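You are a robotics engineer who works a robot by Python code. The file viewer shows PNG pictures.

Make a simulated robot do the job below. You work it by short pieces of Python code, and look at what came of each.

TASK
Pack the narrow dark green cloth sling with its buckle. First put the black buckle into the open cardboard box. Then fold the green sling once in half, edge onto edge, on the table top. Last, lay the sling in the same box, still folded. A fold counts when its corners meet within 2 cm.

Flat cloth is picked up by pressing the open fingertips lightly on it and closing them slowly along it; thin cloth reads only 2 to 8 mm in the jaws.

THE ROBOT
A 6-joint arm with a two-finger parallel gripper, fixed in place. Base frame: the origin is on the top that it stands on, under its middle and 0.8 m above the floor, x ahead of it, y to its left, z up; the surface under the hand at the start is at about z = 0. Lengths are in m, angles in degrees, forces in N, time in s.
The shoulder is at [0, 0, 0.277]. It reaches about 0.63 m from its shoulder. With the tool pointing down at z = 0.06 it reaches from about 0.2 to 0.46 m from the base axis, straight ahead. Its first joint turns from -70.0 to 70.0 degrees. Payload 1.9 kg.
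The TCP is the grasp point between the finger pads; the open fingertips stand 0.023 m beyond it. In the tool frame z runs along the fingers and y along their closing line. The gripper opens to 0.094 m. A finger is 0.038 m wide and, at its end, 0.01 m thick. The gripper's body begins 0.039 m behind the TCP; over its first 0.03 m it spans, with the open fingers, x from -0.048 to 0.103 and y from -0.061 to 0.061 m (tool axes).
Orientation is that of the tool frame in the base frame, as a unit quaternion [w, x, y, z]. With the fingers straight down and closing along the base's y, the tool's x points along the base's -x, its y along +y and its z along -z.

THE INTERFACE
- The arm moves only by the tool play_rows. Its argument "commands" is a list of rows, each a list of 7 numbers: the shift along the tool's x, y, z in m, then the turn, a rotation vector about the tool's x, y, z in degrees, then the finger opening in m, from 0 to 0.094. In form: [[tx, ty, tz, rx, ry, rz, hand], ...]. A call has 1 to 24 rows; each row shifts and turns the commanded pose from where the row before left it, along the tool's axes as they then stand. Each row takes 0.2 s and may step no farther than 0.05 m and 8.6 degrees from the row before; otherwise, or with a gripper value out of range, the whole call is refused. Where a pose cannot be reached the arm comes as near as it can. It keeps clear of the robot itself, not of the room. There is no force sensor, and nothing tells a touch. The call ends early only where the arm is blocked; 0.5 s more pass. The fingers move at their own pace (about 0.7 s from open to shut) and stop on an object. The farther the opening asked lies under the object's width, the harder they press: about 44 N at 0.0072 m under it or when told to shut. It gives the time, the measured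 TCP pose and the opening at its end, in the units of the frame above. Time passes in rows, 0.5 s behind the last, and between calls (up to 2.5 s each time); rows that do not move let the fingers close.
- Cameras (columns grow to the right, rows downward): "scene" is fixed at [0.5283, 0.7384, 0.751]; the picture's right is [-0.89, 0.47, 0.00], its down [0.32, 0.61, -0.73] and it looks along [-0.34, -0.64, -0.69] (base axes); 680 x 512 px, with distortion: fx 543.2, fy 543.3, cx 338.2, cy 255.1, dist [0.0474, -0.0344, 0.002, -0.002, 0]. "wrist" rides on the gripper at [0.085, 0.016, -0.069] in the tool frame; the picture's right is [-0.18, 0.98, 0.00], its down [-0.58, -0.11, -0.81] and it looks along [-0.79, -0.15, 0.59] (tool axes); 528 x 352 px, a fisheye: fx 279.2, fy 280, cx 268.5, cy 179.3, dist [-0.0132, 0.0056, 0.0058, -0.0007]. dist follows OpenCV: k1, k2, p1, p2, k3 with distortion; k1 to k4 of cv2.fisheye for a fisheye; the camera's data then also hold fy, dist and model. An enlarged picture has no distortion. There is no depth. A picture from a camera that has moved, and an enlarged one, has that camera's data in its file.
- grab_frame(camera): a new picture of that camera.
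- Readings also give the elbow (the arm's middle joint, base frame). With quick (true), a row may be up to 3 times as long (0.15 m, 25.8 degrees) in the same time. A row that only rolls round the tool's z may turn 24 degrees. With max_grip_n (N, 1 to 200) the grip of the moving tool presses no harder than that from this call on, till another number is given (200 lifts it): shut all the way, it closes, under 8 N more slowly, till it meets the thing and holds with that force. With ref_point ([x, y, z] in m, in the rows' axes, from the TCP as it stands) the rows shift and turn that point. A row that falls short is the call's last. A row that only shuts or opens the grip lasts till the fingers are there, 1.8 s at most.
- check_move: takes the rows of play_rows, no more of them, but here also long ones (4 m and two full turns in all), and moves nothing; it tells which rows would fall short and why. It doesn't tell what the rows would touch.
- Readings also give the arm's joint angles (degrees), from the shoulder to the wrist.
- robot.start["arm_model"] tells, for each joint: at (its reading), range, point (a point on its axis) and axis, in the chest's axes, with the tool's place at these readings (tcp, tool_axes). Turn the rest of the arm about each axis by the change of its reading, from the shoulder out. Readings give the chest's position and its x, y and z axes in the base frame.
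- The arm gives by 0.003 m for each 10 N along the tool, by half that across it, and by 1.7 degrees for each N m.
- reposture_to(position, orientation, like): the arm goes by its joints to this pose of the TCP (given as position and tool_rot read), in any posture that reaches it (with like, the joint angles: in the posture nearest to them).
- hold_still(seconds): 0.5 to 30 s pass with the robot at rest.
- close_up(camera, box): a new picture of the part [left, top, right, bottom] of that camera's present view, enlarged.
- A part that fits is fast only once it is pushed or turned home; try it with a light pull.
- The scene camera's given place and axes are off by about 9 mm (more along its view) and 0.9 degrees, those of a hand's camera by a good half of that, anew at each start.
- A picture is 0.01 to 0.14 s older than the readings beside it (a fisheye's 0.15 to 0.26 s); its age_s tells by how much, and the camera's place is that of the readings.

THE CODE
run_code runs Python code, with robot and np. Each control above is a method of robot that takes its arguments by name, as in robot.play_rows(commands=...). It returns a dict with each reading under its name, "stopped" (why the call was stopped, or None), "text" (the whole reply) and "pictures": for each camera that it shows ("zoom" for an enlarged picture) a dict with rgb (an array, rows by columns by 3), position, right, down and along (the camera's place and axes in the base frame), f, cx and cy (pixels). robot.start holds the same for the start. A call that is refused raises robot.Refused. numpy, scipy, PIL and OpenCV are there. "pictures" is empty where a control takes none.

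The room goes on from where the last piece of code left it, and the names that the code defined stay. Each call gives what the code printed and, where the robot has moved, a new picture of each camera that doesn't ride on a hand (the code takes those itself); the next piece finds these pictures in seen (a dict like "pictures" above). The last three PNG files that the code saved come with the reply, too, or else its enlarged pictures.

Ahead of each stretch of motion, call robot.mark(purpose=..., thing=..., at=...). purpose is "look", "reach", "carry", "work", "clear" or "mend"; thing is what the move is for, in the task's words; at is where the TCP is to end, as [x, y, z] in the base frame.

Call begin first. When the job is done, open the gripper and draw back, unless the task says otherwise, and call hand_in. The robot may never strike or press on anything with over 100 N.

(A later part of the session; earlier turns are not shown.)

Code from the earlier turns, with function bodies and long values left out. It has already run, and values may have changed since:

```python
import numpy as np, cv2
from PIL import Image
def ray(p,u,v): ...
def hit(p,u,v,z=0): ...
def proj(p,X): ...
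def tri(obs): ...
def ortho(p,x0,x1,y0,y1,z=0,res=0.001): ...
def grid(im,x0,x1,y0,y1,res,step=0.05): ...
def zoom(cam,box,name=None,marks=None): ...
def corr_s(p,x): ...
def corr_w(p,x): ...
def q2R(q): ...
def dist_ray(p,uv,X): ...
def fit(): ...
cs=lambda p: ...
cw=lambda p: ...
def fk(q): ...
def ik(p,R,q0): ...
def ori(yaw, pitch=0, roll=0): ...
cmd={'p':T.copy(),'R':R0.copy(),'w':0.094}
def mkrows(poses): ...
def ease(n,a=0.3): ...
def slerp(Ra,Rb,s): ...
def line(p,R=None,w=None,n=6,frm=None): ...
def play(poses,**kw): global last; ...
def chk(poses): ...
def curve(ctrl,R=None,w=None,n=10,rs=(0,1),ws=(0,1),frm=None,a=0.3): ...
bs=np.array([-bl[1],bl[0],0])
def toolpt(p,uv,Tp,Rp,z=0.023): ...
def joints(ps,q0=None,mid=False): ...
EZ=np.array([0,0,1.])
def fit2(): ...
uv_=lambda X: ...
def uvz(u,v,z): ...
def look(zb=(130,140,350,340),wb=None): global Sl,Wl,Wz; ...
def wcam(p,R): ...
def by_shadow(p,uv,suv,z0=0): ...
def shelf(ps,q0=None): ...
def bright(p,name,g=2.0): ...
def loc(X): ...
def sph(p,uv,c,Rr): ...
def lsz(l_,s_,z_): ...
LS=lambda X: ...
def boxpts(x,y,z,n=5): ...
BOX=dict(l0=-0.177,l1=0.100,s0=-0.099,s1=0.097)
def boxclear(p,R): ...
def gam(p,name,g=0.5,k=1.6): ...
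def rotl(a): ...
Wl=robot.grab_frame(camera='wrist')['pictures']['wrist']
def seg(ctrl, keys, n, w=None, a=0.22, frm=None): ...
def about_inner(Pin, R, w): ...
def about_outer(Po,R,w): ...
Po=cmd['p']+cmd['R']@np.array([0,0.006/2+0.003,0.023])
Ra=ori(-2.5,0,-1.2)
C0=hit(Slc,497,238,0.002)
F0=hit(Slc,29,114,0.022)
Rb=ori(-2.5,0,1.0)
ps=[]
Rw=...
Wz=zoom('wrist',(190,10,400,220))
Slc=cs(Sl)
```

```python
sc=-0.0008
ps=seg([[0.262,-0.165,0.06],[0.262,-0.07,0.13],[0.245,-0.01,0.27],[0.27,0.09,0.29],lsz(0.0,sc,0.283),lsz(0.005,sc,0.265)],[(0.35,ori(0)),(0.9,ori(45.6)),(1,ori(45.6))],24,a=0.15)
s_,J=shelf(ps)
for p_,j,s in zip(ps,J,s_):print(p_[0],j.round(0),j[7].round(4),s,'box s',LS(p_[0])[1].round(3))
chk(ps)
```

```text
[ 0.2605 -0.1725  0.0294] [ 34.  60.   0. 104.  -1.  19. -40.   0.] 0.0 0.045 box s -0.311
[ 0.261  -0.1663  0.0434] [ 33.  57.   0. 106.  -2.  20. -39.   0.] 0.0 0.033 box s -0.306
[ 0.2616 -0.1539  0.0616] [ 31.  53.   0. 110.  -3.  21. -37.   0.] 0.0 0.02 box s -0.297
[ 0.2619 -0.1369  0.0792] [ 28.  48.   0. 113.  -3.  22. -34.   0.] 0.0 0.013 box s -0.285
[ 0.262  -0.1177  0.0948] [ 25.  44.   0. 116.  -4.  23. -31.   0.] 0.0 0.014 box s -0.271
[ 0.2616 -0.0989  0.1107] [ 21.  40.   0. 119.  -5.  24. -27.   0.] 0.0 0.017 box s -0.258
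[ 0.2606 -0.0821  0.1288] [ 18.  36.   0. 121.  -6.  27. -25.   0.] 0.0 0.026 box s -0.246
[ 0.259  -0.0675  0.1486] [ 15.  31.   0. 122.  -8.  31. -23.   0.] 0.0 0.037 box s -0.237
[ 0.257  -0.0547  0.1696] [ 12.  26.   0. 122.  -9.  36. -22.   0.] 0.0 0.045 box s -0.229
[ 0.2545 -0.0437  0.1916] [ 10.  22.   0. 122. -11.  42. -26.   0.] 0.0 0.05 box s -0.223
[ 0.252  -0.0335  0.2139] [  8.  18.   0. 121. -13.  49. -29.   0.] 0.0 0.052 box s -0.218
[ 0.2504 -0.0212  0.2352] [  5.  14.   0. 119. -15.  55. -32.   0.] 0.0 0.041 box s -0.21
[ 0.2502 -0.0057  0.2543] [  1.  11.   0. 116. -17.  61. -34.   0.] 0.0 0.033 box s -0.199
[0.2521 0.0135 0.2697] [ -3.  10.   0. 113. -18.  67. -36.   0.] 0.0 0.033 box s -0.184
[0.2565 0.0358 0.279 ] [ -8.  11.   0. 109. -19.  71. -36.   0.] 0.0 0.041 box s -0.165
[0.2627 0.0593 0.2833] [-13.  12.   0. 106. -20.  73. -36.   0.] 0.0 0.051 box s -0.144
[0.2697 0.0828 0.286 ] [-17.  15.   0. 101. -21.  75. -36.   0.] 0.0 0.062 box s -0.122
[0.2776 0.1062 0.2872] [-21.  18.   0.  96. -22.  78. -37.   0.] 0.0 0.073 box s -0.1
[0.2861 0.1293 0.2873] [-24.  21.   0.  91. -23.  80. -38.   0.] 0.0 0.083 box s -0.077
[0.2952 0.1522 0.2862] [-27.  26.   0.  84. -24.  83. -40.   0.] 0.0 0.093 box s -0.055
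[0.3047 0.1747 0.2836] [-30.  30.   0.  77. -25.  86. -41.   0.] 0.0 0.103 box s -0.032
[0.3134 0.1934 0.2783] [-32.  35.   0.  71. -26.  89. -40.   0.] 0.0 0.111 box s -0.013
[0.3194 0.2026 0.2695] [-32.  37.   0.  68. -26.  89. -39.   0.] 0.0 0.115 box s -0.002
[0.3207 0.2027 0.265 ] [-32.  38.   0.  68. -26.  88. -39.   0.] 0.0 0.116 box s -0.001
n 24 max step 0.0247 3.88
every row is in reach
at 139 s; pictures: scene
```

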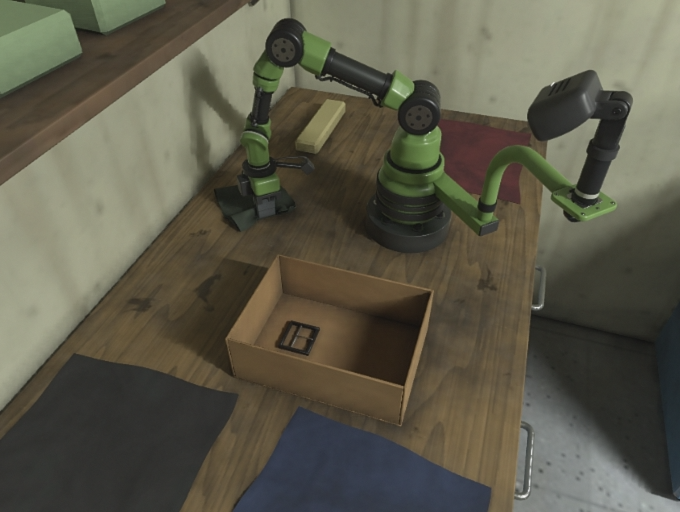

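```python
robot.mark(purpose='carry',thing='green sling',at=[float(x) for x in lsz(-0.10,sc,0.036)])
r=play(ps)
look(zb=(210,170,440,400))
bright(Sl,'g0.png',1.6)
bright(dict(rgb=cv2.resize(Wl['rgb'],(1056,704),interpolation=cv2.INTER_CUBIC)),'w0.png',1.4)
```

```text
t 144.4 pos [0.319, 0.2038, 0.2653] err [-0.0017  0.0011  0.0003] rot err [0.   0.   0.05] w 0.0038 q [-32.3, 37.9, 0.0, 68.3, -25.6, 87.8, -39.0] stopped None
at 145 s; pictures: scene, g0.png, w0.png
```

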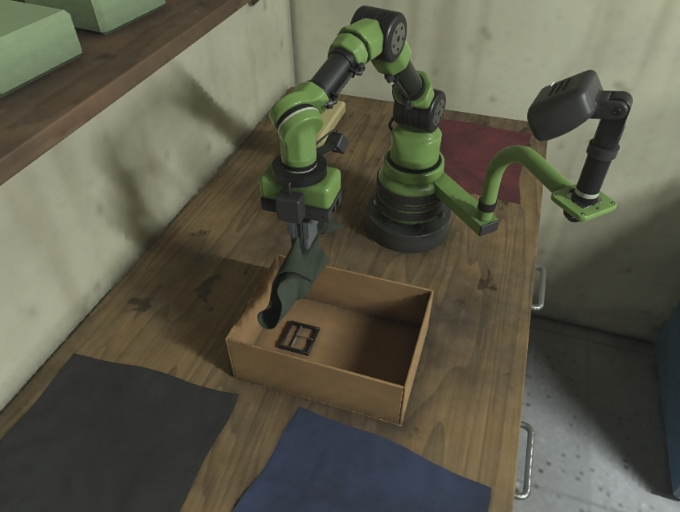

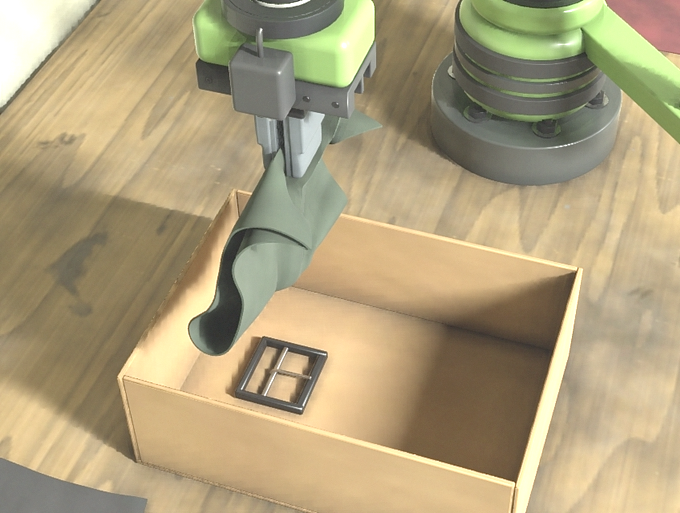

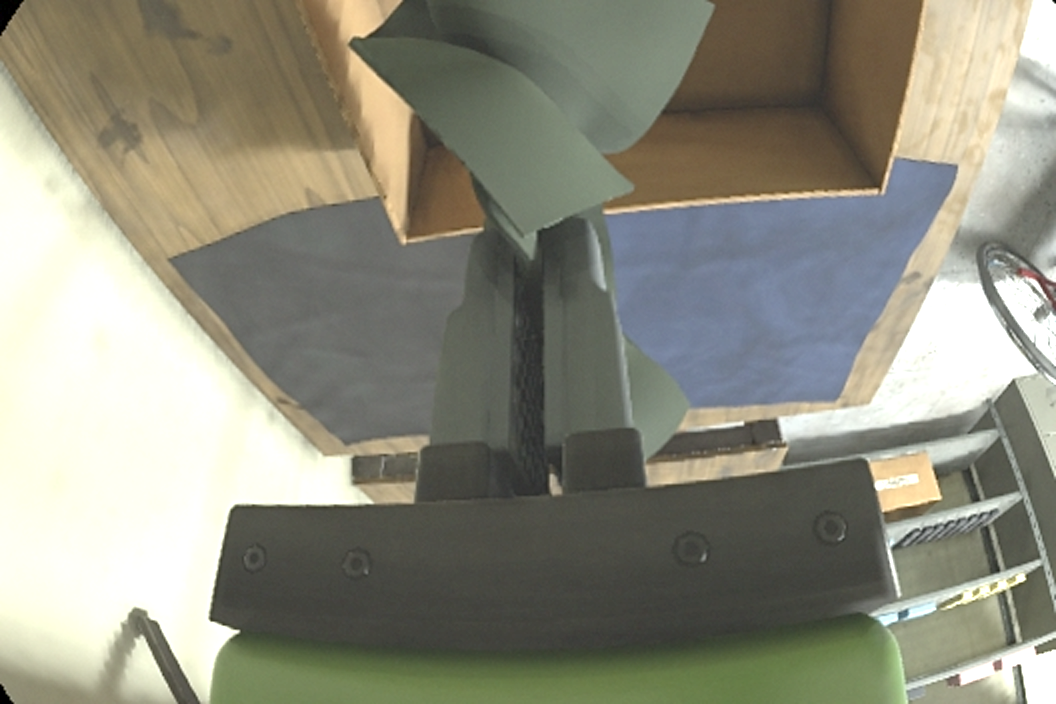

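```python
Slc=cs(Sl);Wlc=cw(Wl);Tn=np.array(r['position']);Rn=q2R(r['tool_rot']);tip=Tn+Rn@[0,0,0.023]
def ons(p,uv,s_):
    d=ray(p,*uv);t=(s_-LS(p['position'])[1])/(d@bs);return p['position']+t*d
for nm,uv in dict(loopbot=(215,355),loopfront=(189,330),bend=(235,232),A=(308,248)).items():
    print(nm,[(LS(ons(Slc,uv,s_)),np.linalg.norm(ons(Slc,uv,s_)-tip).round(3)) for s_ in(0.05,0.065,0.08,0.095)])
for nm,a,b in [('B',(382,125),(632,188)),('C',(345,195),(712,5)),('A',(308,248),(690,408))]:
    X,e=tri([(Slc,*a),(Wlc,b[0]/2,b[1]/2)]);print(nm,LS(X),e)
Sz=zoom('scene',(240,205,360,335));bright(Sz,'g0.png',2.0)
```

```text
loopbot [(array([0.0507, 0.05  , 0.0883]), np.float64(0.169)), (array([0.0423, 0.065 , 0.1087]), np.float64(0.154)), (array([0.0339, 0.08  , 0.1291]), np.float64(0.143)), (array([0.0255, 0.095 , 0.1495]), np.float64(0.135))]
loopfront [(array([0.0682, 0.05  , 0.1088]), np.float64(0.157)), (array([0.0593, 0.065 , 0.1286]), np.float64(0.143)), (array([0.0503, 0.08  , 0.1484]), np.float64(0.133)), (array([0.0414, 0.095 , 0.1682]), np.float64(0.127))]
bend [(array([0.0246, 0.05  , 0.2173]), np.float64(0.061)), (array([0.017 , 0.065 , 0.2337]), np.float64(0.068)), (array([0.0094, 0.08  , 0.2502]), np.float64(0.082)), (array([0.0019, 0.095 , 0.2666]), np.float64(0.099))]
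A [(array([-0.0238,  0.05  ,  0.2179]), np.float64(0.063)), (array([-0.0299,  0.065 ,  0.2344]), np.float64(0.074)), (array([-0.036 ,  0.08  ,  0.2508]), np.float64(0.09)), (array([-0.0421,  0.095 ,  0.2672]), np.float64(0.109))]
B [-0.0299 -0.0355  0.252 ] [0.0141 0.0141]
C [-0.0334 -0.0373  0.1907] [0.015 0.015]
A [-0.0316  0.0695  0.2393] [0. 0.]
at 145 s; pictures: g0.png
```

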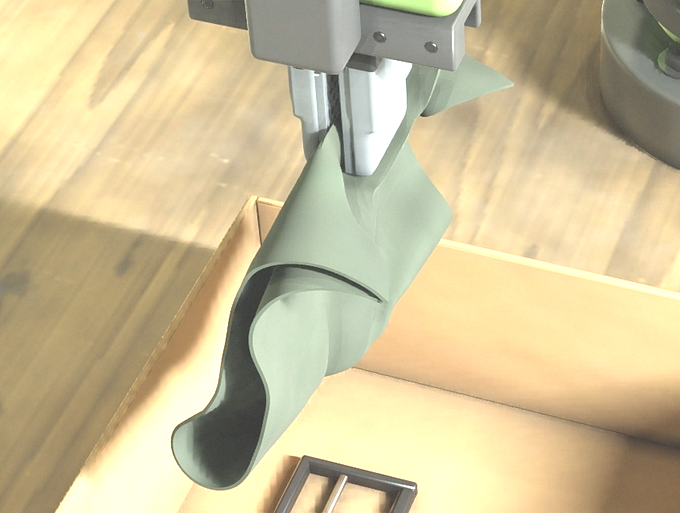

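```python
X,e=tri([(Slc,382,125),(Wlc,712/2,5/2)]);print('C',LS(X),e)
print('loop robot side',[(LS(ons(Slc,(345,195),s_)),np.linalg.norm(ons(Slc,(345,195),s_)-tip).round(3)) for s_ in(-0.05,-0.065,-0.08,-0.095)])
ps=curve([lsz(0.025,sc,0.225),lsz(0.035,sc,0.178)],n=6)
r=play(ps)
look(zb=(210,210,400,400))
bright(Sl,'g0.png',1.6)
bright(dict(rgb=cv2.resize(Wl['rgb'],(1056,704),interpolation=cv2.INTER_CUBIC)),'w0.png',1.4)
```

```text
C [-0.0368 -0.0581  0.2335] [0.0007 0.0007]
loop robot side [(array([-0.0131, -0.05  ,  0.1706]), np.float64(0.088)), (array([-0.0078, -0.065 ,  0.1557]), np.float64(0.108)), (array([-0.0024, -0.08  ,  0.1409]), np.float64(0.129)), (array([ 0.0029, -0.095 ,  0.1261]), np.float64(0.149))]
t 146.4 pos [0.3403, 0.1811, 0.1784] err [-0.0018 -0.0006  0.0004] rot err [0.   0.   0.05] w 0.0038 q [-28.0, 46.7, 0.0, 76.8, -18.1, 66.4, -35.7] stopped None
at 147 s; pictures: scene, g0.png, w0.png
```

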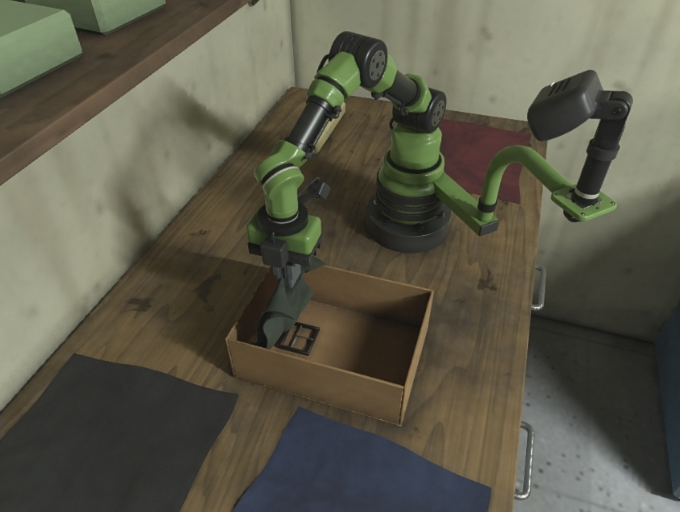

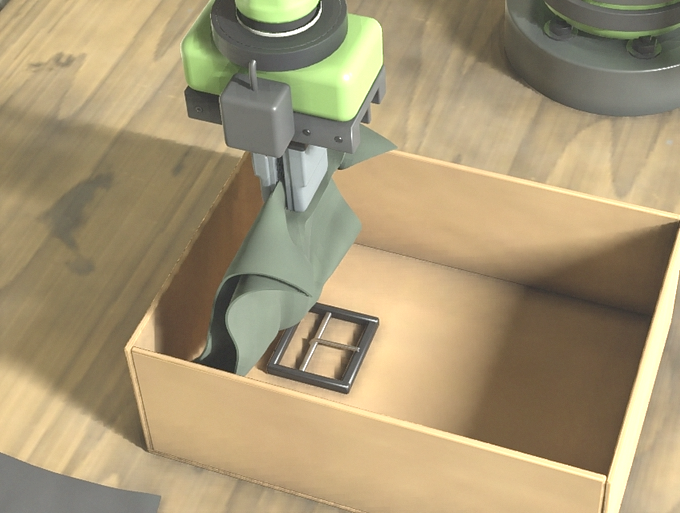

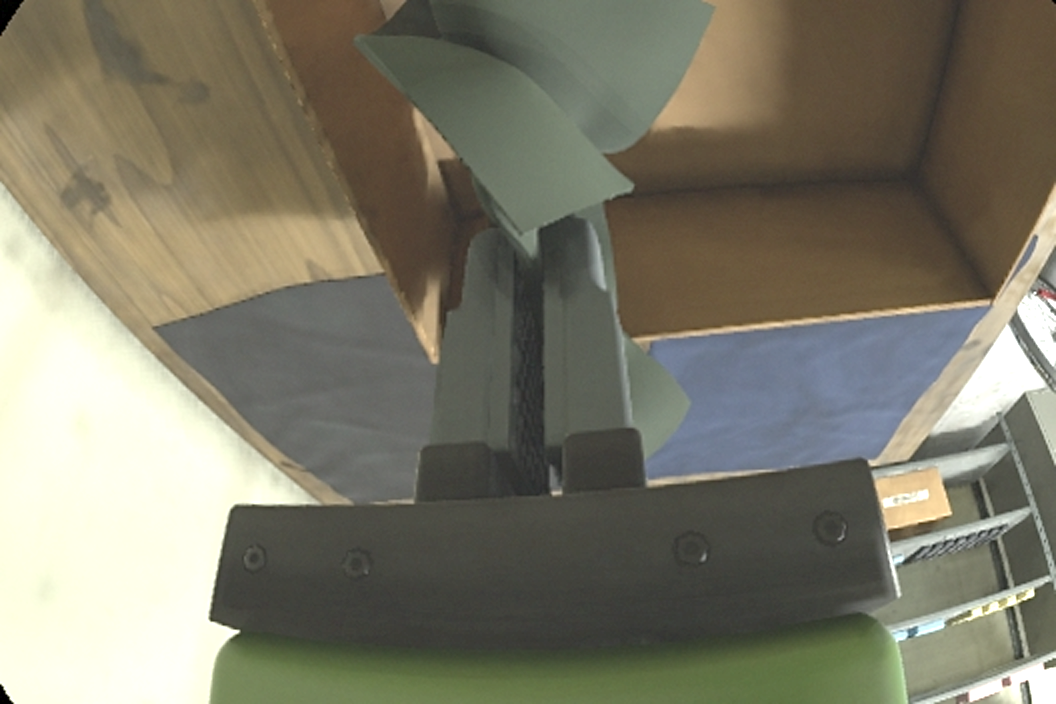

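```python
ps=seg([lsz(0.04,sc,0.146),lsz(-0.02,sc,0.128),lsz(-0.075,sc,0.082),lsz(-0.098,sc,0.038)],[(0.5,ori(45.6)),(0.9,ori(45.6,-10)),(1,ori(45.6,-11))],17,a=0.2)
for p_,j in zip(ps,joints(ps)):print(LS(p_[0]),boxclear(p_[0],p_[1]),j[5].round(),j[7].round(4))
chk(ps)
```

```text
[ 0.0354 -0.0008  0.1746] [0.179 0.055 0.089 0.089] 66.0 0.0
[ 0.0355 -0.0008  0.1655] [0.177 0.047 0.085 0.084] 64.0 0.0
[ 0.0321 -0.0008  0.1532] [0.17  0.04  0.079 0.079] 61.0 0.0
[ 0.0227 -0.0008  0.1429] [0.157 0.041 0.076 0.076] 58.0 0.0
[ 0.01   -0.0008  0.137 ] [0.143 0.051 0.075 0.075] 56.0 0.0
[-0.0032 -0.0008  0.1323] [0.129 0.064 0.075 0.074] 54.0 0.0
[-0.0159 -0.0008  0.1264] [0.115 0.076 0.074 0.074] 52.0 0.0
[-0.0281 -0.0008  0.1193] [0.101 0.085 0.074 0.072] 50.0 0.0
[-0.0396 -0.0008  0.1113] [0.087 0.089 0.07  0.065] 50.0 0.0
[-0.0505 -0.0008  0.1024] [0.072 0.094 0.064 0.057] 51.0 0.0
[-0.0606 -0.0008  0.0926] [0.058 0.099 0.057 0.049] 53.0 0.0
[-0.0698 -0.0008  0.082 ] [0.045 0.106 0.049 0.043] 55.0 0.0
[-0.0783 -0.0008  0.0707] [0.034 0.113 0.041 0.04 ] 57.0 0.0
[-0.086  -0.0008  0.0591] [0.026 0.121 0.032 0.036] 59.0 0.0
[-0.0924 -0.0008  0.0482] [0.02  0.127 0.024 0.034] 60.0 0.0
[-0.0966 -0.0008  0.0406] [0.015 0.132 0.018 0.032] 60.0 0.0
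[-0.098  -0.0008  0.038 ] [0.014 0.133 0.016 0.031] 60.0 0.0
n 17 max step 0.0141 1.72
every row is in reach
at 147 s; pictures: scene
```

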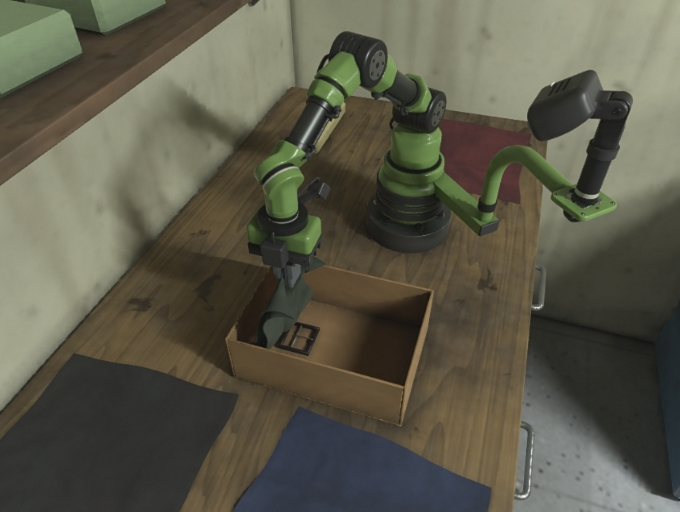

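```python
r=play(ps)
look(zb=(250,250,440,410))
gam(Sl,'g0.png',0.7,2.0)
gam(dict(rgb=cv2.resize(Wl['rgb'],(1056,704),interpolation=cv2.INTER_CUBIC)),'w0.png',0.7,2.0)
```

```text
t 150.3 pos [0.245, 0.2744, 0.0387] err [-0.0021 -0.0004  0.0007] rot err [ 0.25  0.05 -0.01] w 0.0038 q [-47.9, 70.1, 0.0, 69.7, -15.2, 59.6, -14.2] stopped None
at 150 s; pictures: scene, g0.png, w0.png
```

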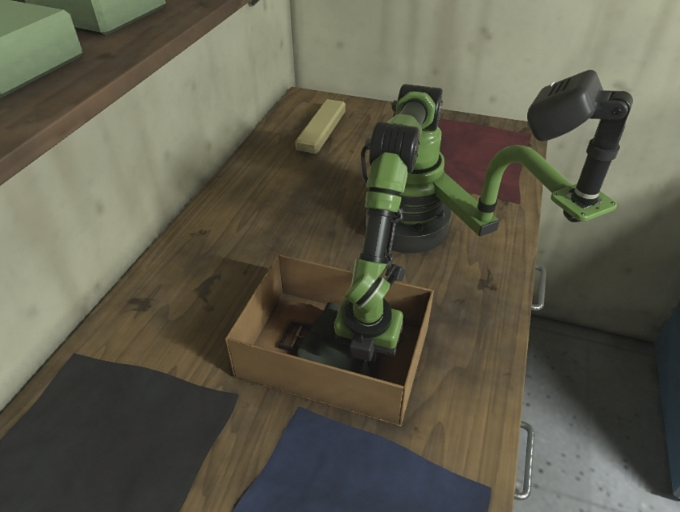

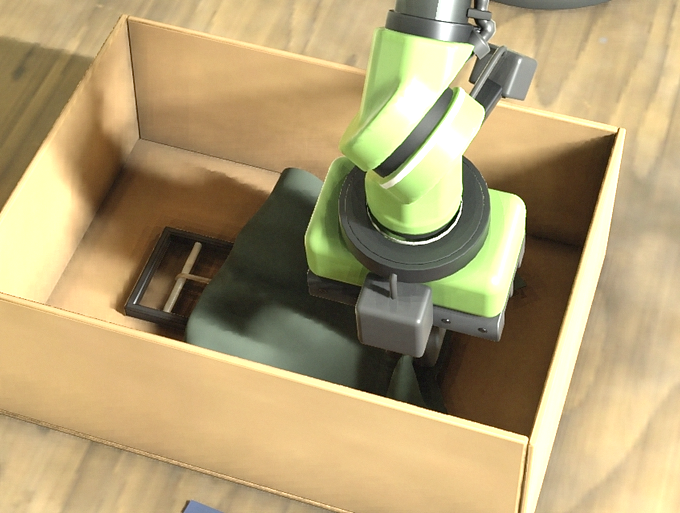

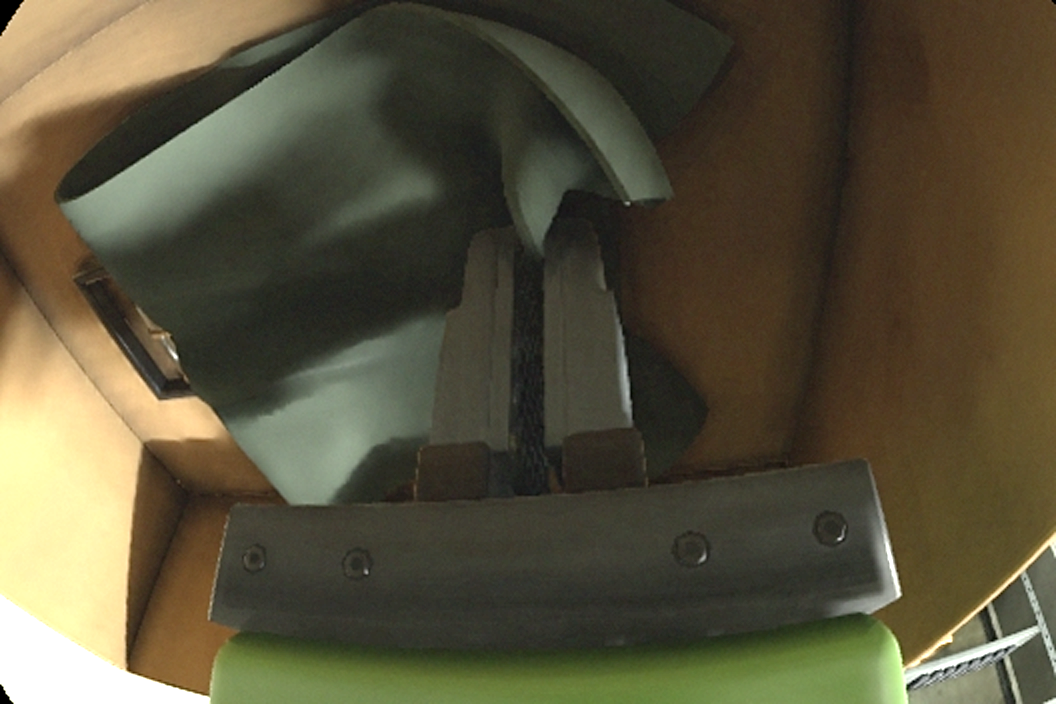

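```python
p=cmd['p'].copy();Rr=cmd['R']
ps=[(p+np.array([0,0,dz]),Rr,w_) for dz,w_ in((-0.0015,0.01),(-0.003,0.02),(-0.0035,0.032),(-0.003,0.044),(-0.0025,0.056),(-0.002,0.066))]
print(boxclear(p-0.0035*EZ,Rr))
robot.mark(purpose='clear',thing='green sling',at=[float(x) for x in p])
r=play(ps)
look(zb=(250,250,440,410))
gam(Sl,'g0.png',0.7,2.0)
gam(dict(rgb=cv2.resize(Wl['rgb'],(1056,704),interpolation=cv2.INTER_CUBIC)),'w0.png',0.7,2.0)
```

```text
[0.014 0.133 0.012 0.03 ]
t 151.7 pos [0.2451, 0.2739, 0.0359] err [-0.002  -0.0009 -0.0001] rot err [ 0.29 -0.05 -0.  ] w 0.0658 q [-47.9, 70.7, 0.0, 69.4, -15.1, 59.2, -14.1] stopped None
at 152 s; pictures: scene, g0.png, w0.png
```

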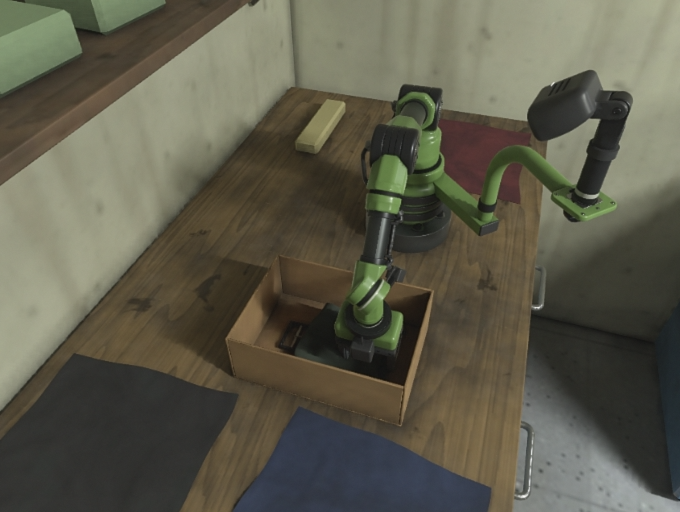

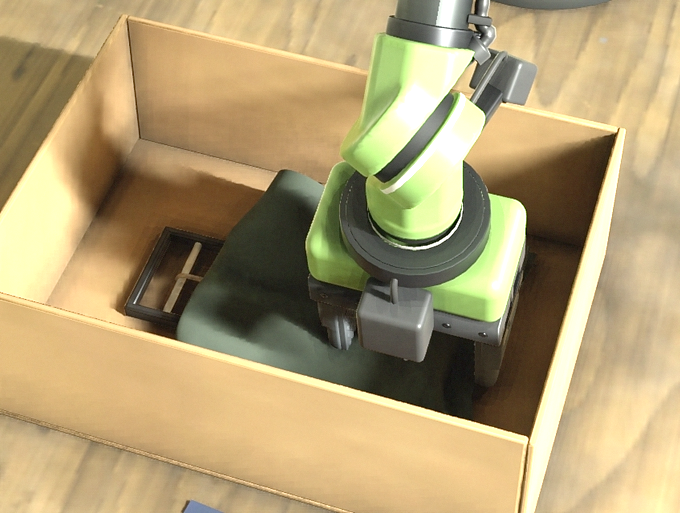

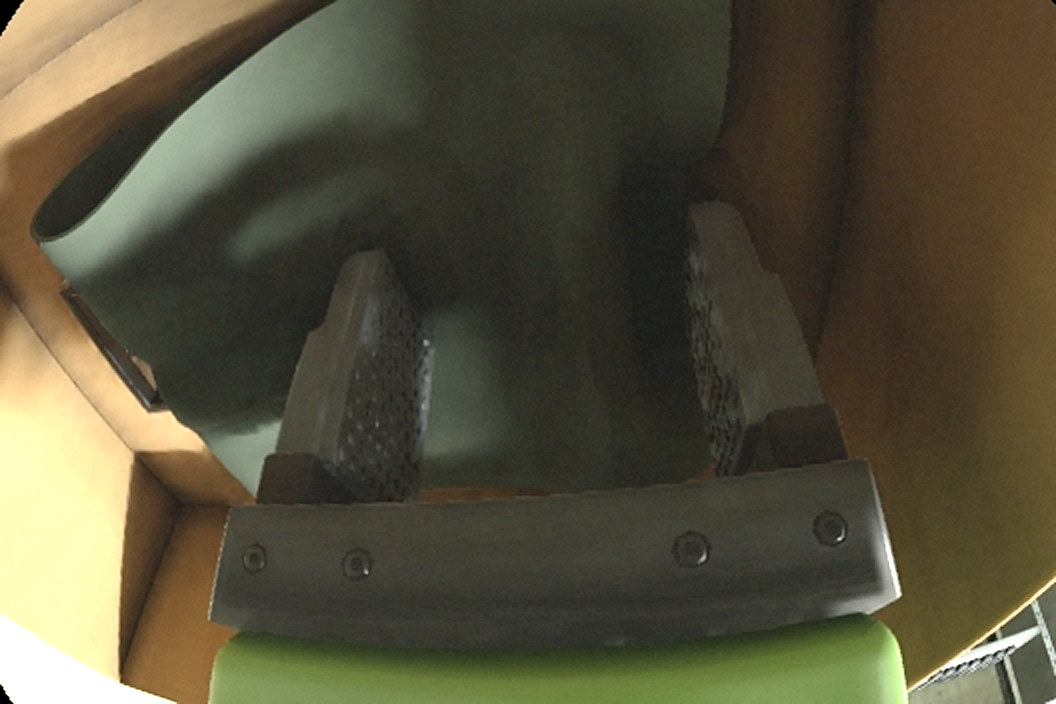

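```python
ps=seg([lsz(-0.098,sc,0.10),lsz(-0.10,-0.03,0.135)],[(0.4,ori(45.6,-11)),(1,ori(45.6,-22))],7,w=0.09,a=0.3)
print([boxclear(p_[0],p_[1]).min() for p_ in ps],joints(ps)[:,7].max())
pts=np.array([lsz(-0.145,-0.08,0.005),lsz(-0.145,0.08,0.005)]);print(proj(wcam(ps[-1][0],ps[-1][1]),pts))
r=play(ps)
look(zb=(250,250,440,410))
gam(Sl,'g0.png',0.7,2.0)
gam(dict(rgb=cv2.resize(Wl['rgb'],(1056,704),interpolation=cv2.INTER_CUBIC)),'w0.png',0.7,2.0)
```

```text
[np.float64(0.014), np.float64(0.014), np.float64(0.017), np.float64(0.03), np.float64(0.038), np.float64(0.037), np.float64(0.037)] 3.597049777321888e-08
[[327.5576  30.3215]
 [341.9836 199.1761]]
t 153.8 pos [0.2241, 0.2558, 0.1343] err [-0.0011  0.0005 -0.0007] rot err [ 0.04  0.15 -0.07] w 0.0902 q [-48.2, 56.9, 0.0, 71.9, -24.1, 86.9, -23.4] stopped None
at 154 s; pictures: scene, g0.png, w0.png
```

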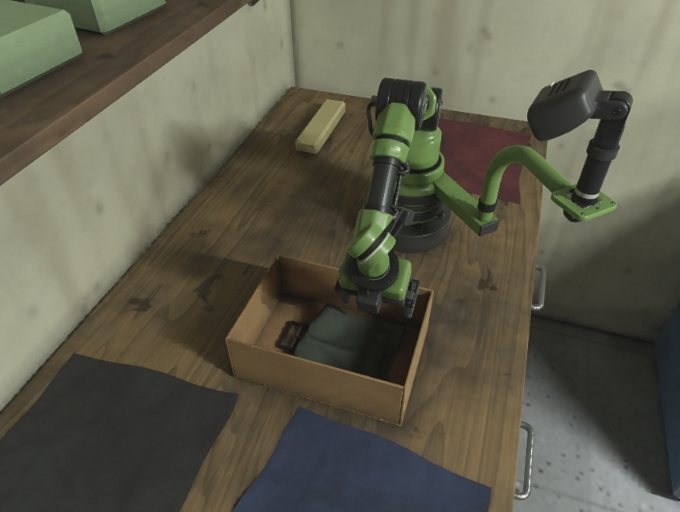

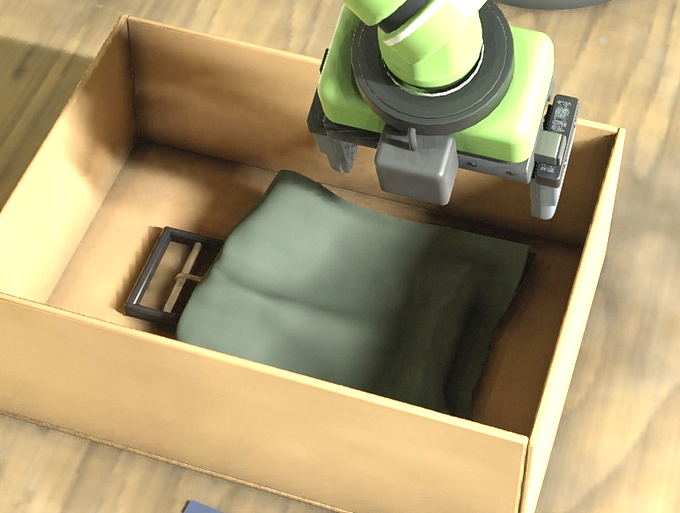

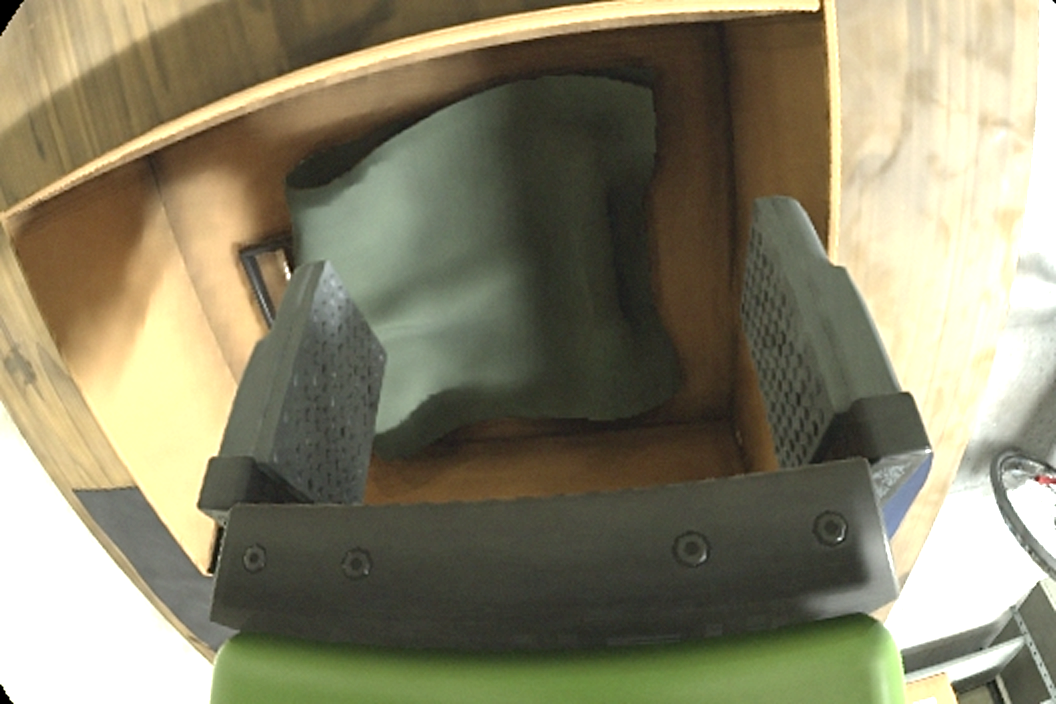

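```python
def st(p,name):
    im=cv2.GaussianBlur(p['rgb'],(0,0),1.2).astype(float);lo,hi=np.percentile(im,0.5),np.percentile(im,97)
    Image.fromarray((np.clip((im-lo)/(hi-lo),0,1)**0.7*255).astype(np.uint8)).save(name)
Wa=zoom('wrist',(290,15,360,85));st(Wa,'g0.png')
Wb=zoom('wrist',(295,160,360,225));st(Wb,'g1.png')
Sa=zoom('scene',(372,312,416,345));st(Sa,'g2.png')
```

```text
at 154 s; pictures: g0.png, g1.png, g2.png
```

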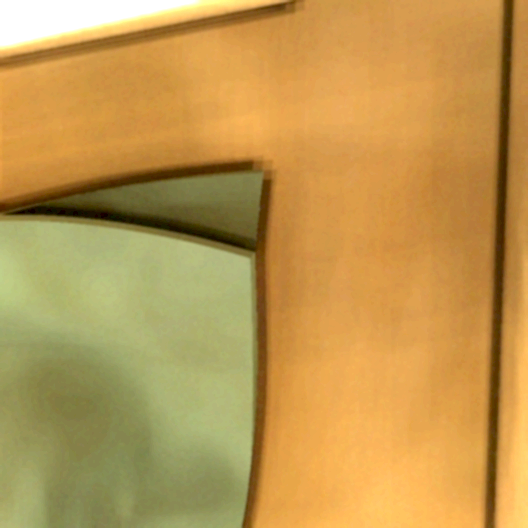

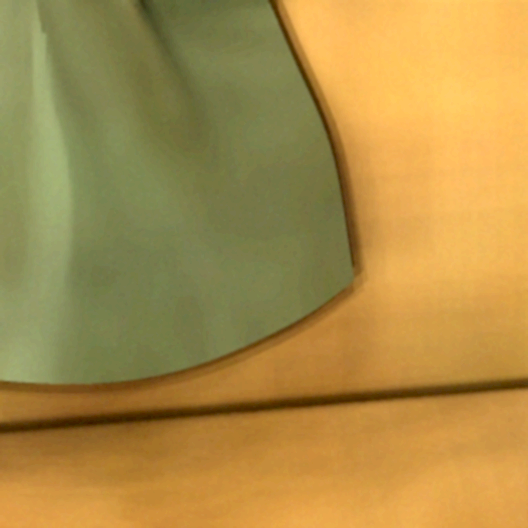

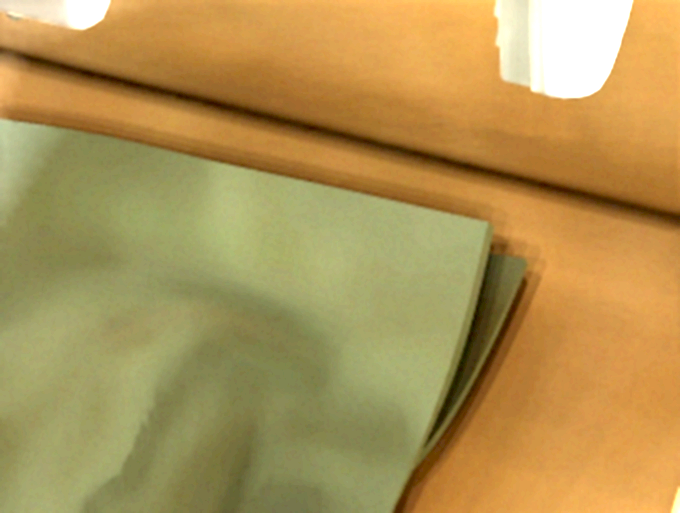

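```python
Bf,e1=tri([(cs(Sa),490,222),(cw(Wa),254,255)]);Cf,e2=tri([(cs(Sa),527,259),(cw(Wa),264,171)])
print('B',LS(Bf),e1,'C',LS(Cf),e2,np.linalg.norm(Bf-Cf))
for zz in (0.005,0.008,0.012):print('A',LS(hit(cw(Wb),354,281,zz)))
for X in [hit(cs(Sl),u,v,0.025) for u,v in[(285,170),(215,270),(178,335)]]:print('fold',LS(X))
```

```text
B [-0.1405 -0.0711  0.0253] [0.001 0.001] C [-0.144  -0.0788  0.0113] [0.0011 0.0011] 0.016367326051781685
A [-0.1432  0.0752  0.005 ]
A [-0.1428  0.073   0.008 ]
A [-0.1423  0.07    0.012 ]
fold [ 0.0001 -0.0838  0.025 ]
fold [ 0.0127 -0.0053  0.025 ]
fold [0.016  0.0401 0.025 ]
at 154 s; pictures: none, as the robot has not moved
```

```python
tp=lsz(-0.11,-0.02,0.028)+np.array([0.001,0,0])
ps=seg([lsz(-0.103,-0.022,0.115),tp+0.04*EZ],[(0.9,ori(135.6)),(1,ori(135.6))],15,w=0.04,a=0.15)
ps=[(p_,R_,max(0.04,0.09-0.02*(i+1))) for i,(p_,R_,w_) in enumerate(ps)]
ps+=line(tp,n=5,frm=ps[-1]);ps+=[(ps[-1][0]-0.0002*EZ,ps[-1][1],0.04)]
print([boxclear(p_[0],p_[1]).min() for p_ in ps]);J=joints(ps);print(J[:,7].max(),J[-1].round(0));chk(ps)
```

```text
[np.float64(0.036), np.float64(0.034), np.float64(0.033), np.float64(0.031), np.float64(0.03), np.float64(0.029), np.float64(0.029), np.float64(0.029), np.float64(0.029), np.float64(0.026), np.float64(0.023), np.float64(0.02), np.float64(0.018), np.float64(0.016), np.float64(0.016), np.float64(0.015), np.float64(0.015), np.float64(0.015), np.float64(0.015), np.float64(0.015), np.float64(0.015)]
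4.5464104609390366e-08 [-50.  64.   0.  90.  -7.  29. -93.   0.]
n 21 max step 0.0102 7.66
every row is in reach
at 154 s; pictures: scene
```

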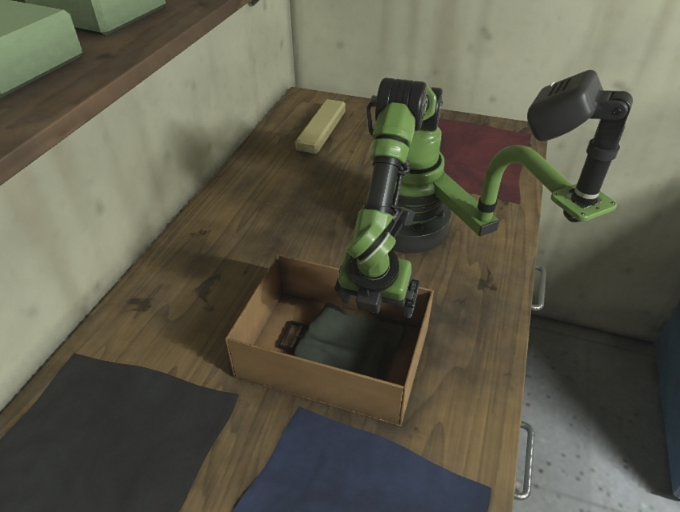

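```python
print(cmd)
print(len(ps))
for q in ps:
    print(np.round(LS(q[0]),4), np.round(q[2],3))
print(BOX)
```

```text
{'p': array([0.2252, 0.2553, 0.135 ]), 'R': array([[-0.6487, -0.7145, -0.2621],
       [-0.6624,  0.6997, -0.2676],
       [ 0.3746,  0.    , -0.9272]]), 'w': np.float64(0.09)}
21
[-0.1003 -0.0293  0.1333] 0.07
[-0.1009 -0.0279  0.1291] 0.05
[-0.1016 -0.0266  0.1242] 0.04
[-0.1023 -0.0254  0.1193] 0.04
[-0.103  -0.0244  0.1143] 0.04
[-0.1037 -0.0235  0.1093] 0.04
[-0.1044 -0.0227  0.1042] 0.04
[-0.1051 -0.022   0.0992] 0.04
[-0.1058 -0.0214  0.0941] 0.04
[-0.1065 -0.0209  0.0891] 0.04
[-0.1071 -0.0204  0.084 ] 0.04
[-0.1078 -0.02    0.0789] 0.04
[-0.1085 -0.0197  0.0738] 0.04
[-0.1091 -0.0194  0.0696] 0.04
[-0.1093 -0.0193  0.068 ] 0.04
[-0.1093 -0.0193  0.063 ] 0.04
[-0.1093 -0.0193  0.053 ] 0.04
[-0.1093 -0.0193  0.0428] 0.04
[-0.1093 -0.0193  0.0328] 0.04
[-0.1093 -0.0193  0.028 ] 0.04
[-0.1093 -0.0193  0.0278] 0.04
{'l0': -0.177, 'l1': 0.1, 's0': -0.099, 's1': 0.097}
at 154 s; pictures: none, as the robot has not moved
```

```python
look((130,140,450,380))
full=robot.grab_frame(camera='scene')['pictures']['scene']
Image.fromarray(full['rgb']).resize((1360,1024),Image.LANCZOS).save('s0.png')
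print([boxclear(q[0],q[1]).min() for q in ps])
```

```text
[np.float64(0.036), np.float64(0.034), np.float64(0.033), np.float64(0.031), np.float64(0.03), np.float64(0.029), np.float64(0.029), np.float64(0.029), np.float64(0.029), np.float64(0.026), np.float64(0.023), np.float64(0.02), np.float64(0.018), np.float64(0.016), np.float64(0.016), np.float64(0.015), np.float64(0.015), np.float64(0.015), np.float64(0.015), np.float64(0.015), np.float64(0.015)]
at 154 s; pictures: w0.png, g0.png, s0.png
```

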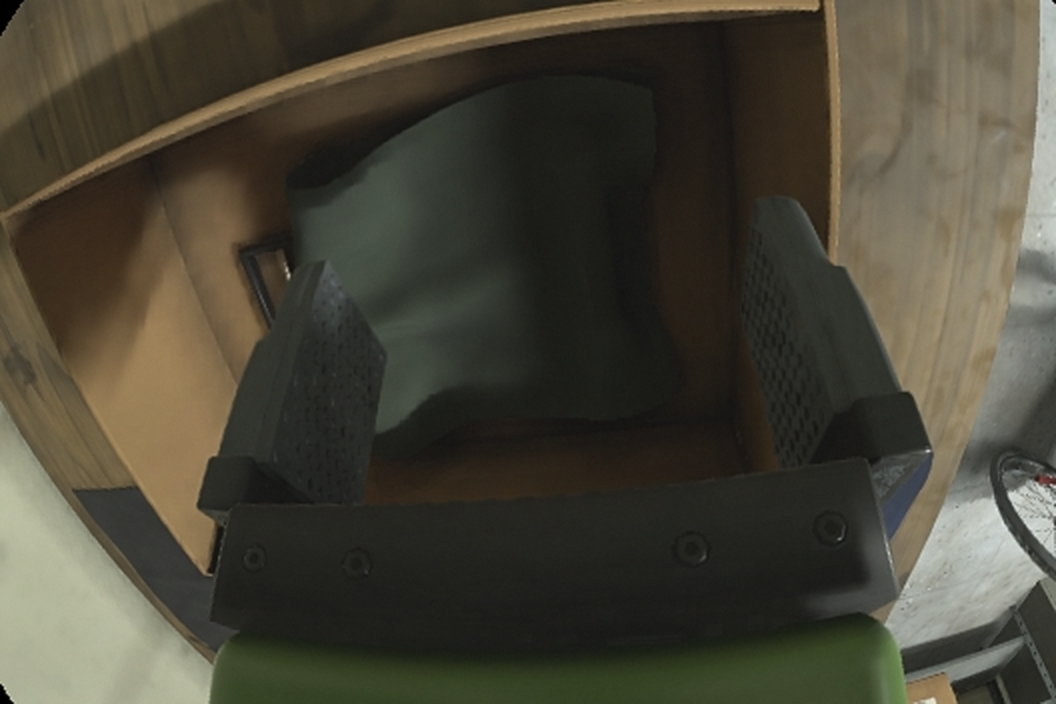

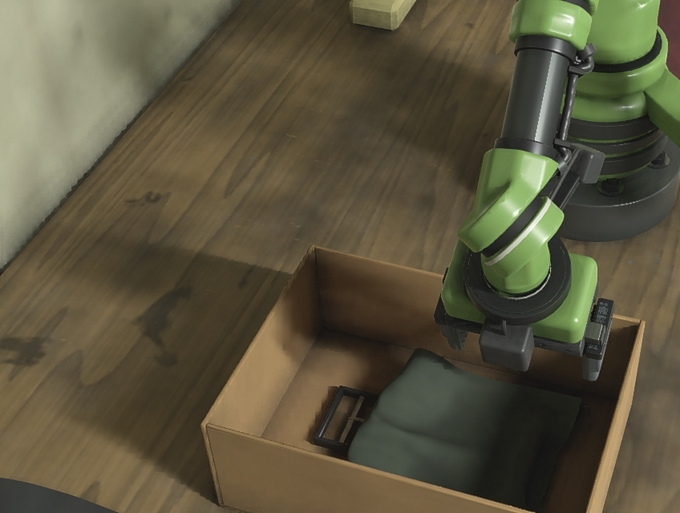

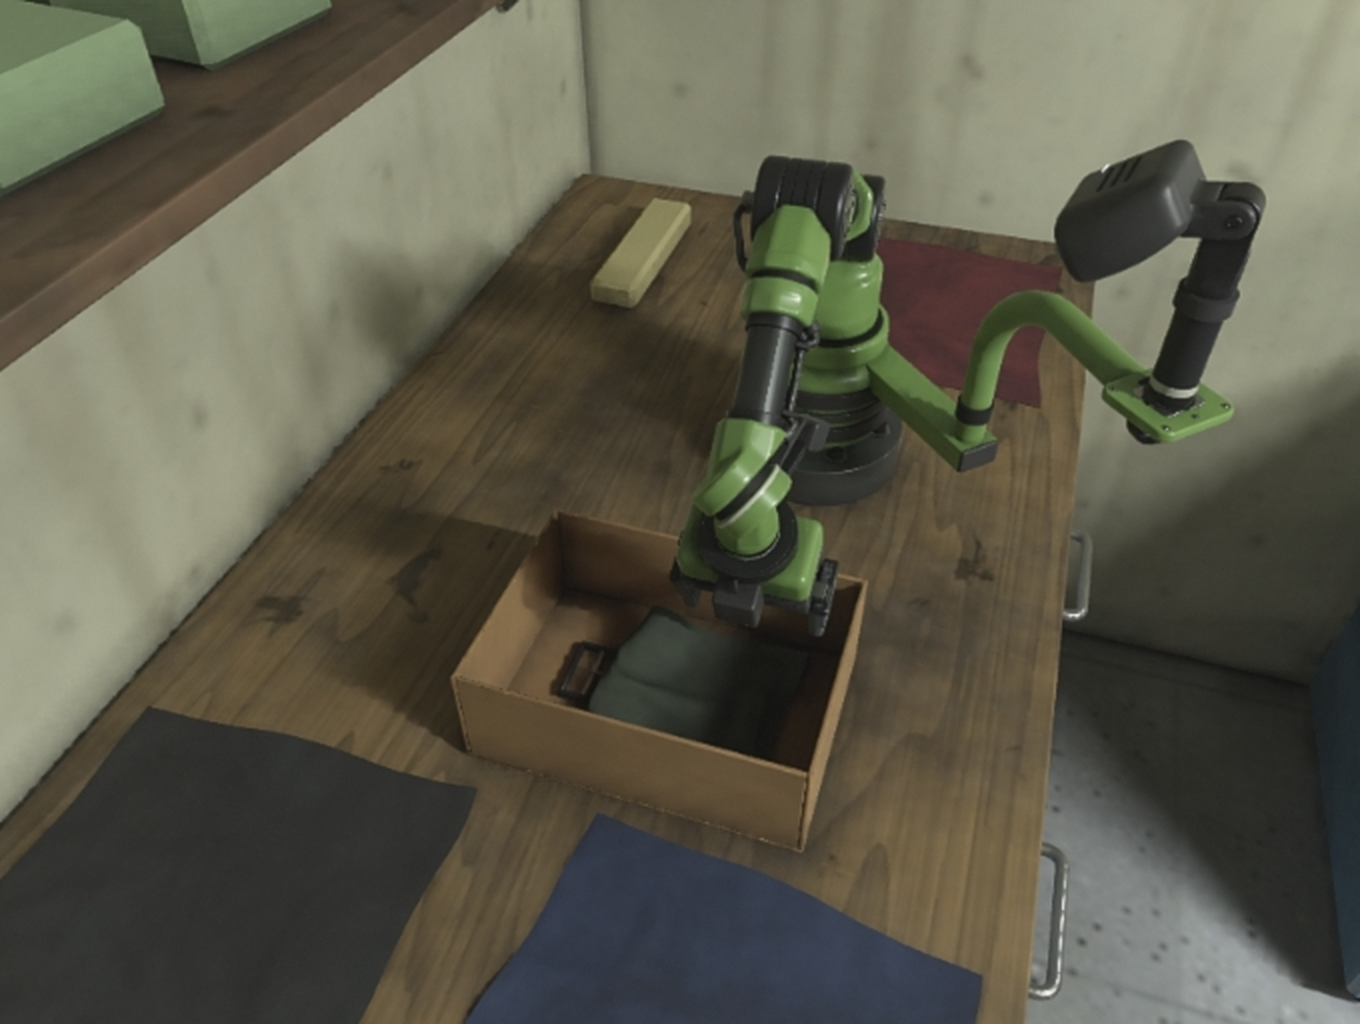

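```python
z1=zoom('scene',(372,312,416,345)); 
z2=zoom('wrist',(270,20,370,100))
z3=zoom('wrist',(280,150,380,230))
def enh(im,lo=1,hi=99,g=0.8):
    f=cv2.GaussianBlur(im.astype(np.float32),(0,0),1.5)
    a,b=np.percentile(f,lo),np.percentile(f,hi)
    return (np.clip((f-a)/(b-a),0,1)**g*255).astype(np.uint8)
Image.fromarray(enh(z1['rgb'])).save('a1.png');Image.fromarray(enh(z2['rgb'])).save('a2.png');Image.fromarray(enh(z3['rgb'])).save('a3.png')
```

```text
at 154 s; pictures: a1.png, a2.png, a3.png
```

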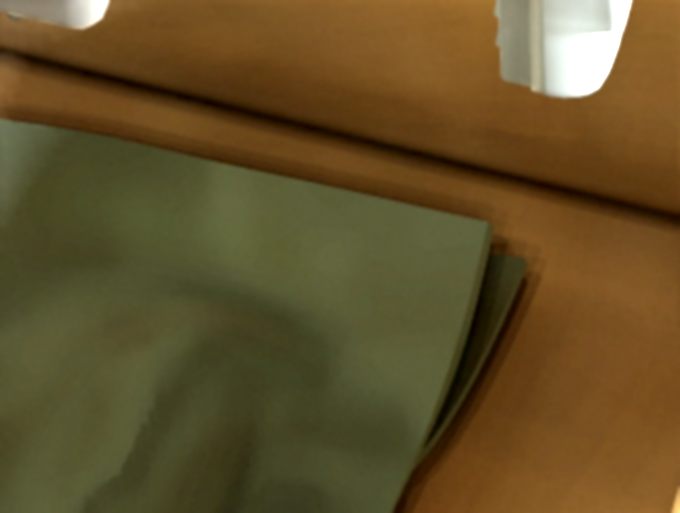

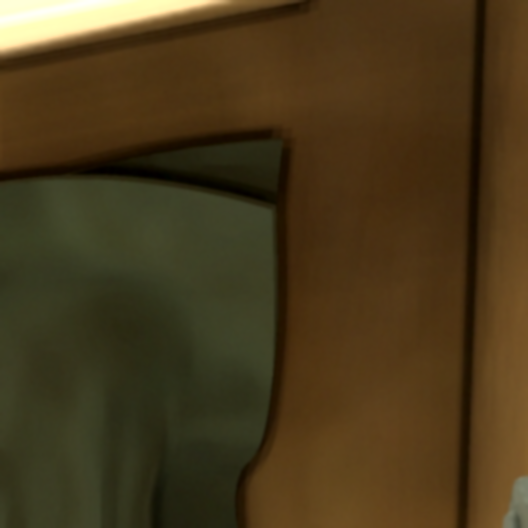

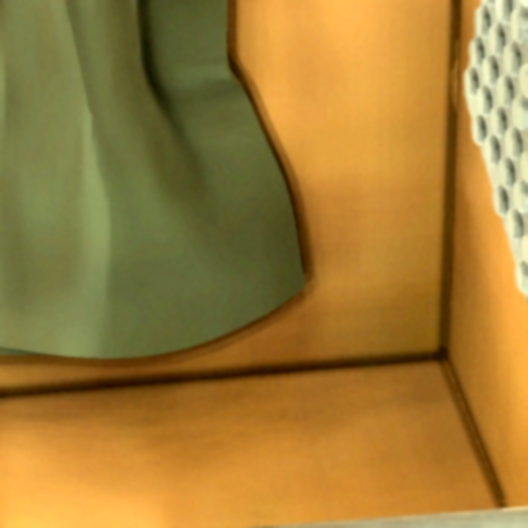

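```python
robot.mark(purpose='work',thing='green sling',at=[float(x) for x in tp])
r=play(ps)
look((330,270,450,390))
print(LS(np.array(r['position'])))
```

```text
t 158.3 pos [0.2255, 0.2698, 0.0304] err [-0.0006  0.0004  0.0026] rot err [ 0.21 -0.09 -0.27] w 0.0399 q [-50.0, 63.8, 0.0, 90.8, -7.1, 29.4, -93.1] stopped None
[-0.1099 -0.0194  0.0304]
at 158 s; pictures: scene, w0.png, g0.png
```

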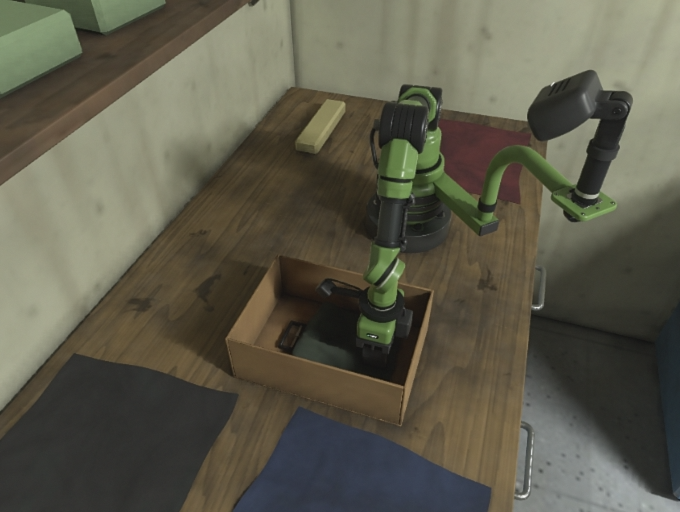

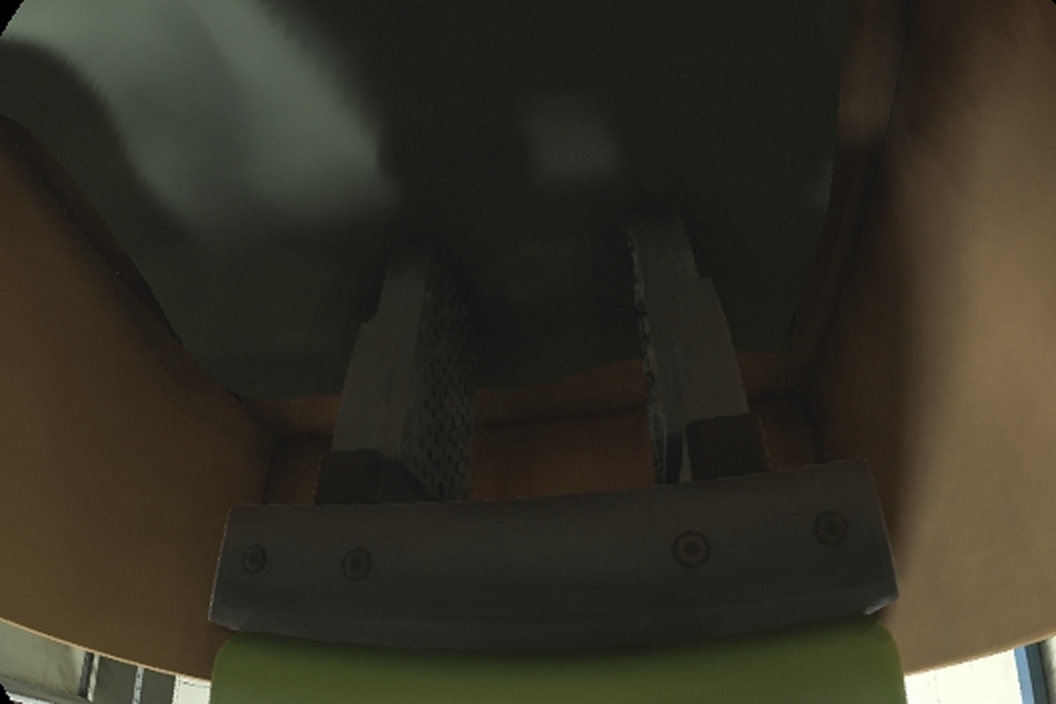

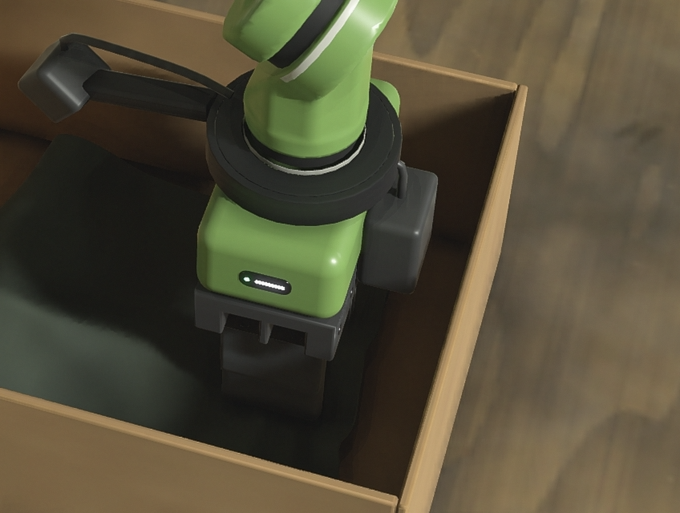

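```python
zA=zoom('wrist',(60,140,160,230)); zB=zoom('wrist',(350,120,440,210))
Image.fromarray(enh(zA['rgb'])).save('a1.png');Image.fromarray(enh(zB['rgb'])).save('a2.png')
Image.fromarray(enh(cv2.resize(Wl['rgb'],(1056,704),interpolation=cv2.INTER_CUBIC),1,70)).save('a3.png')
```

```text
at 158 s; pictures: a1.png, a2.png, a3.png
```

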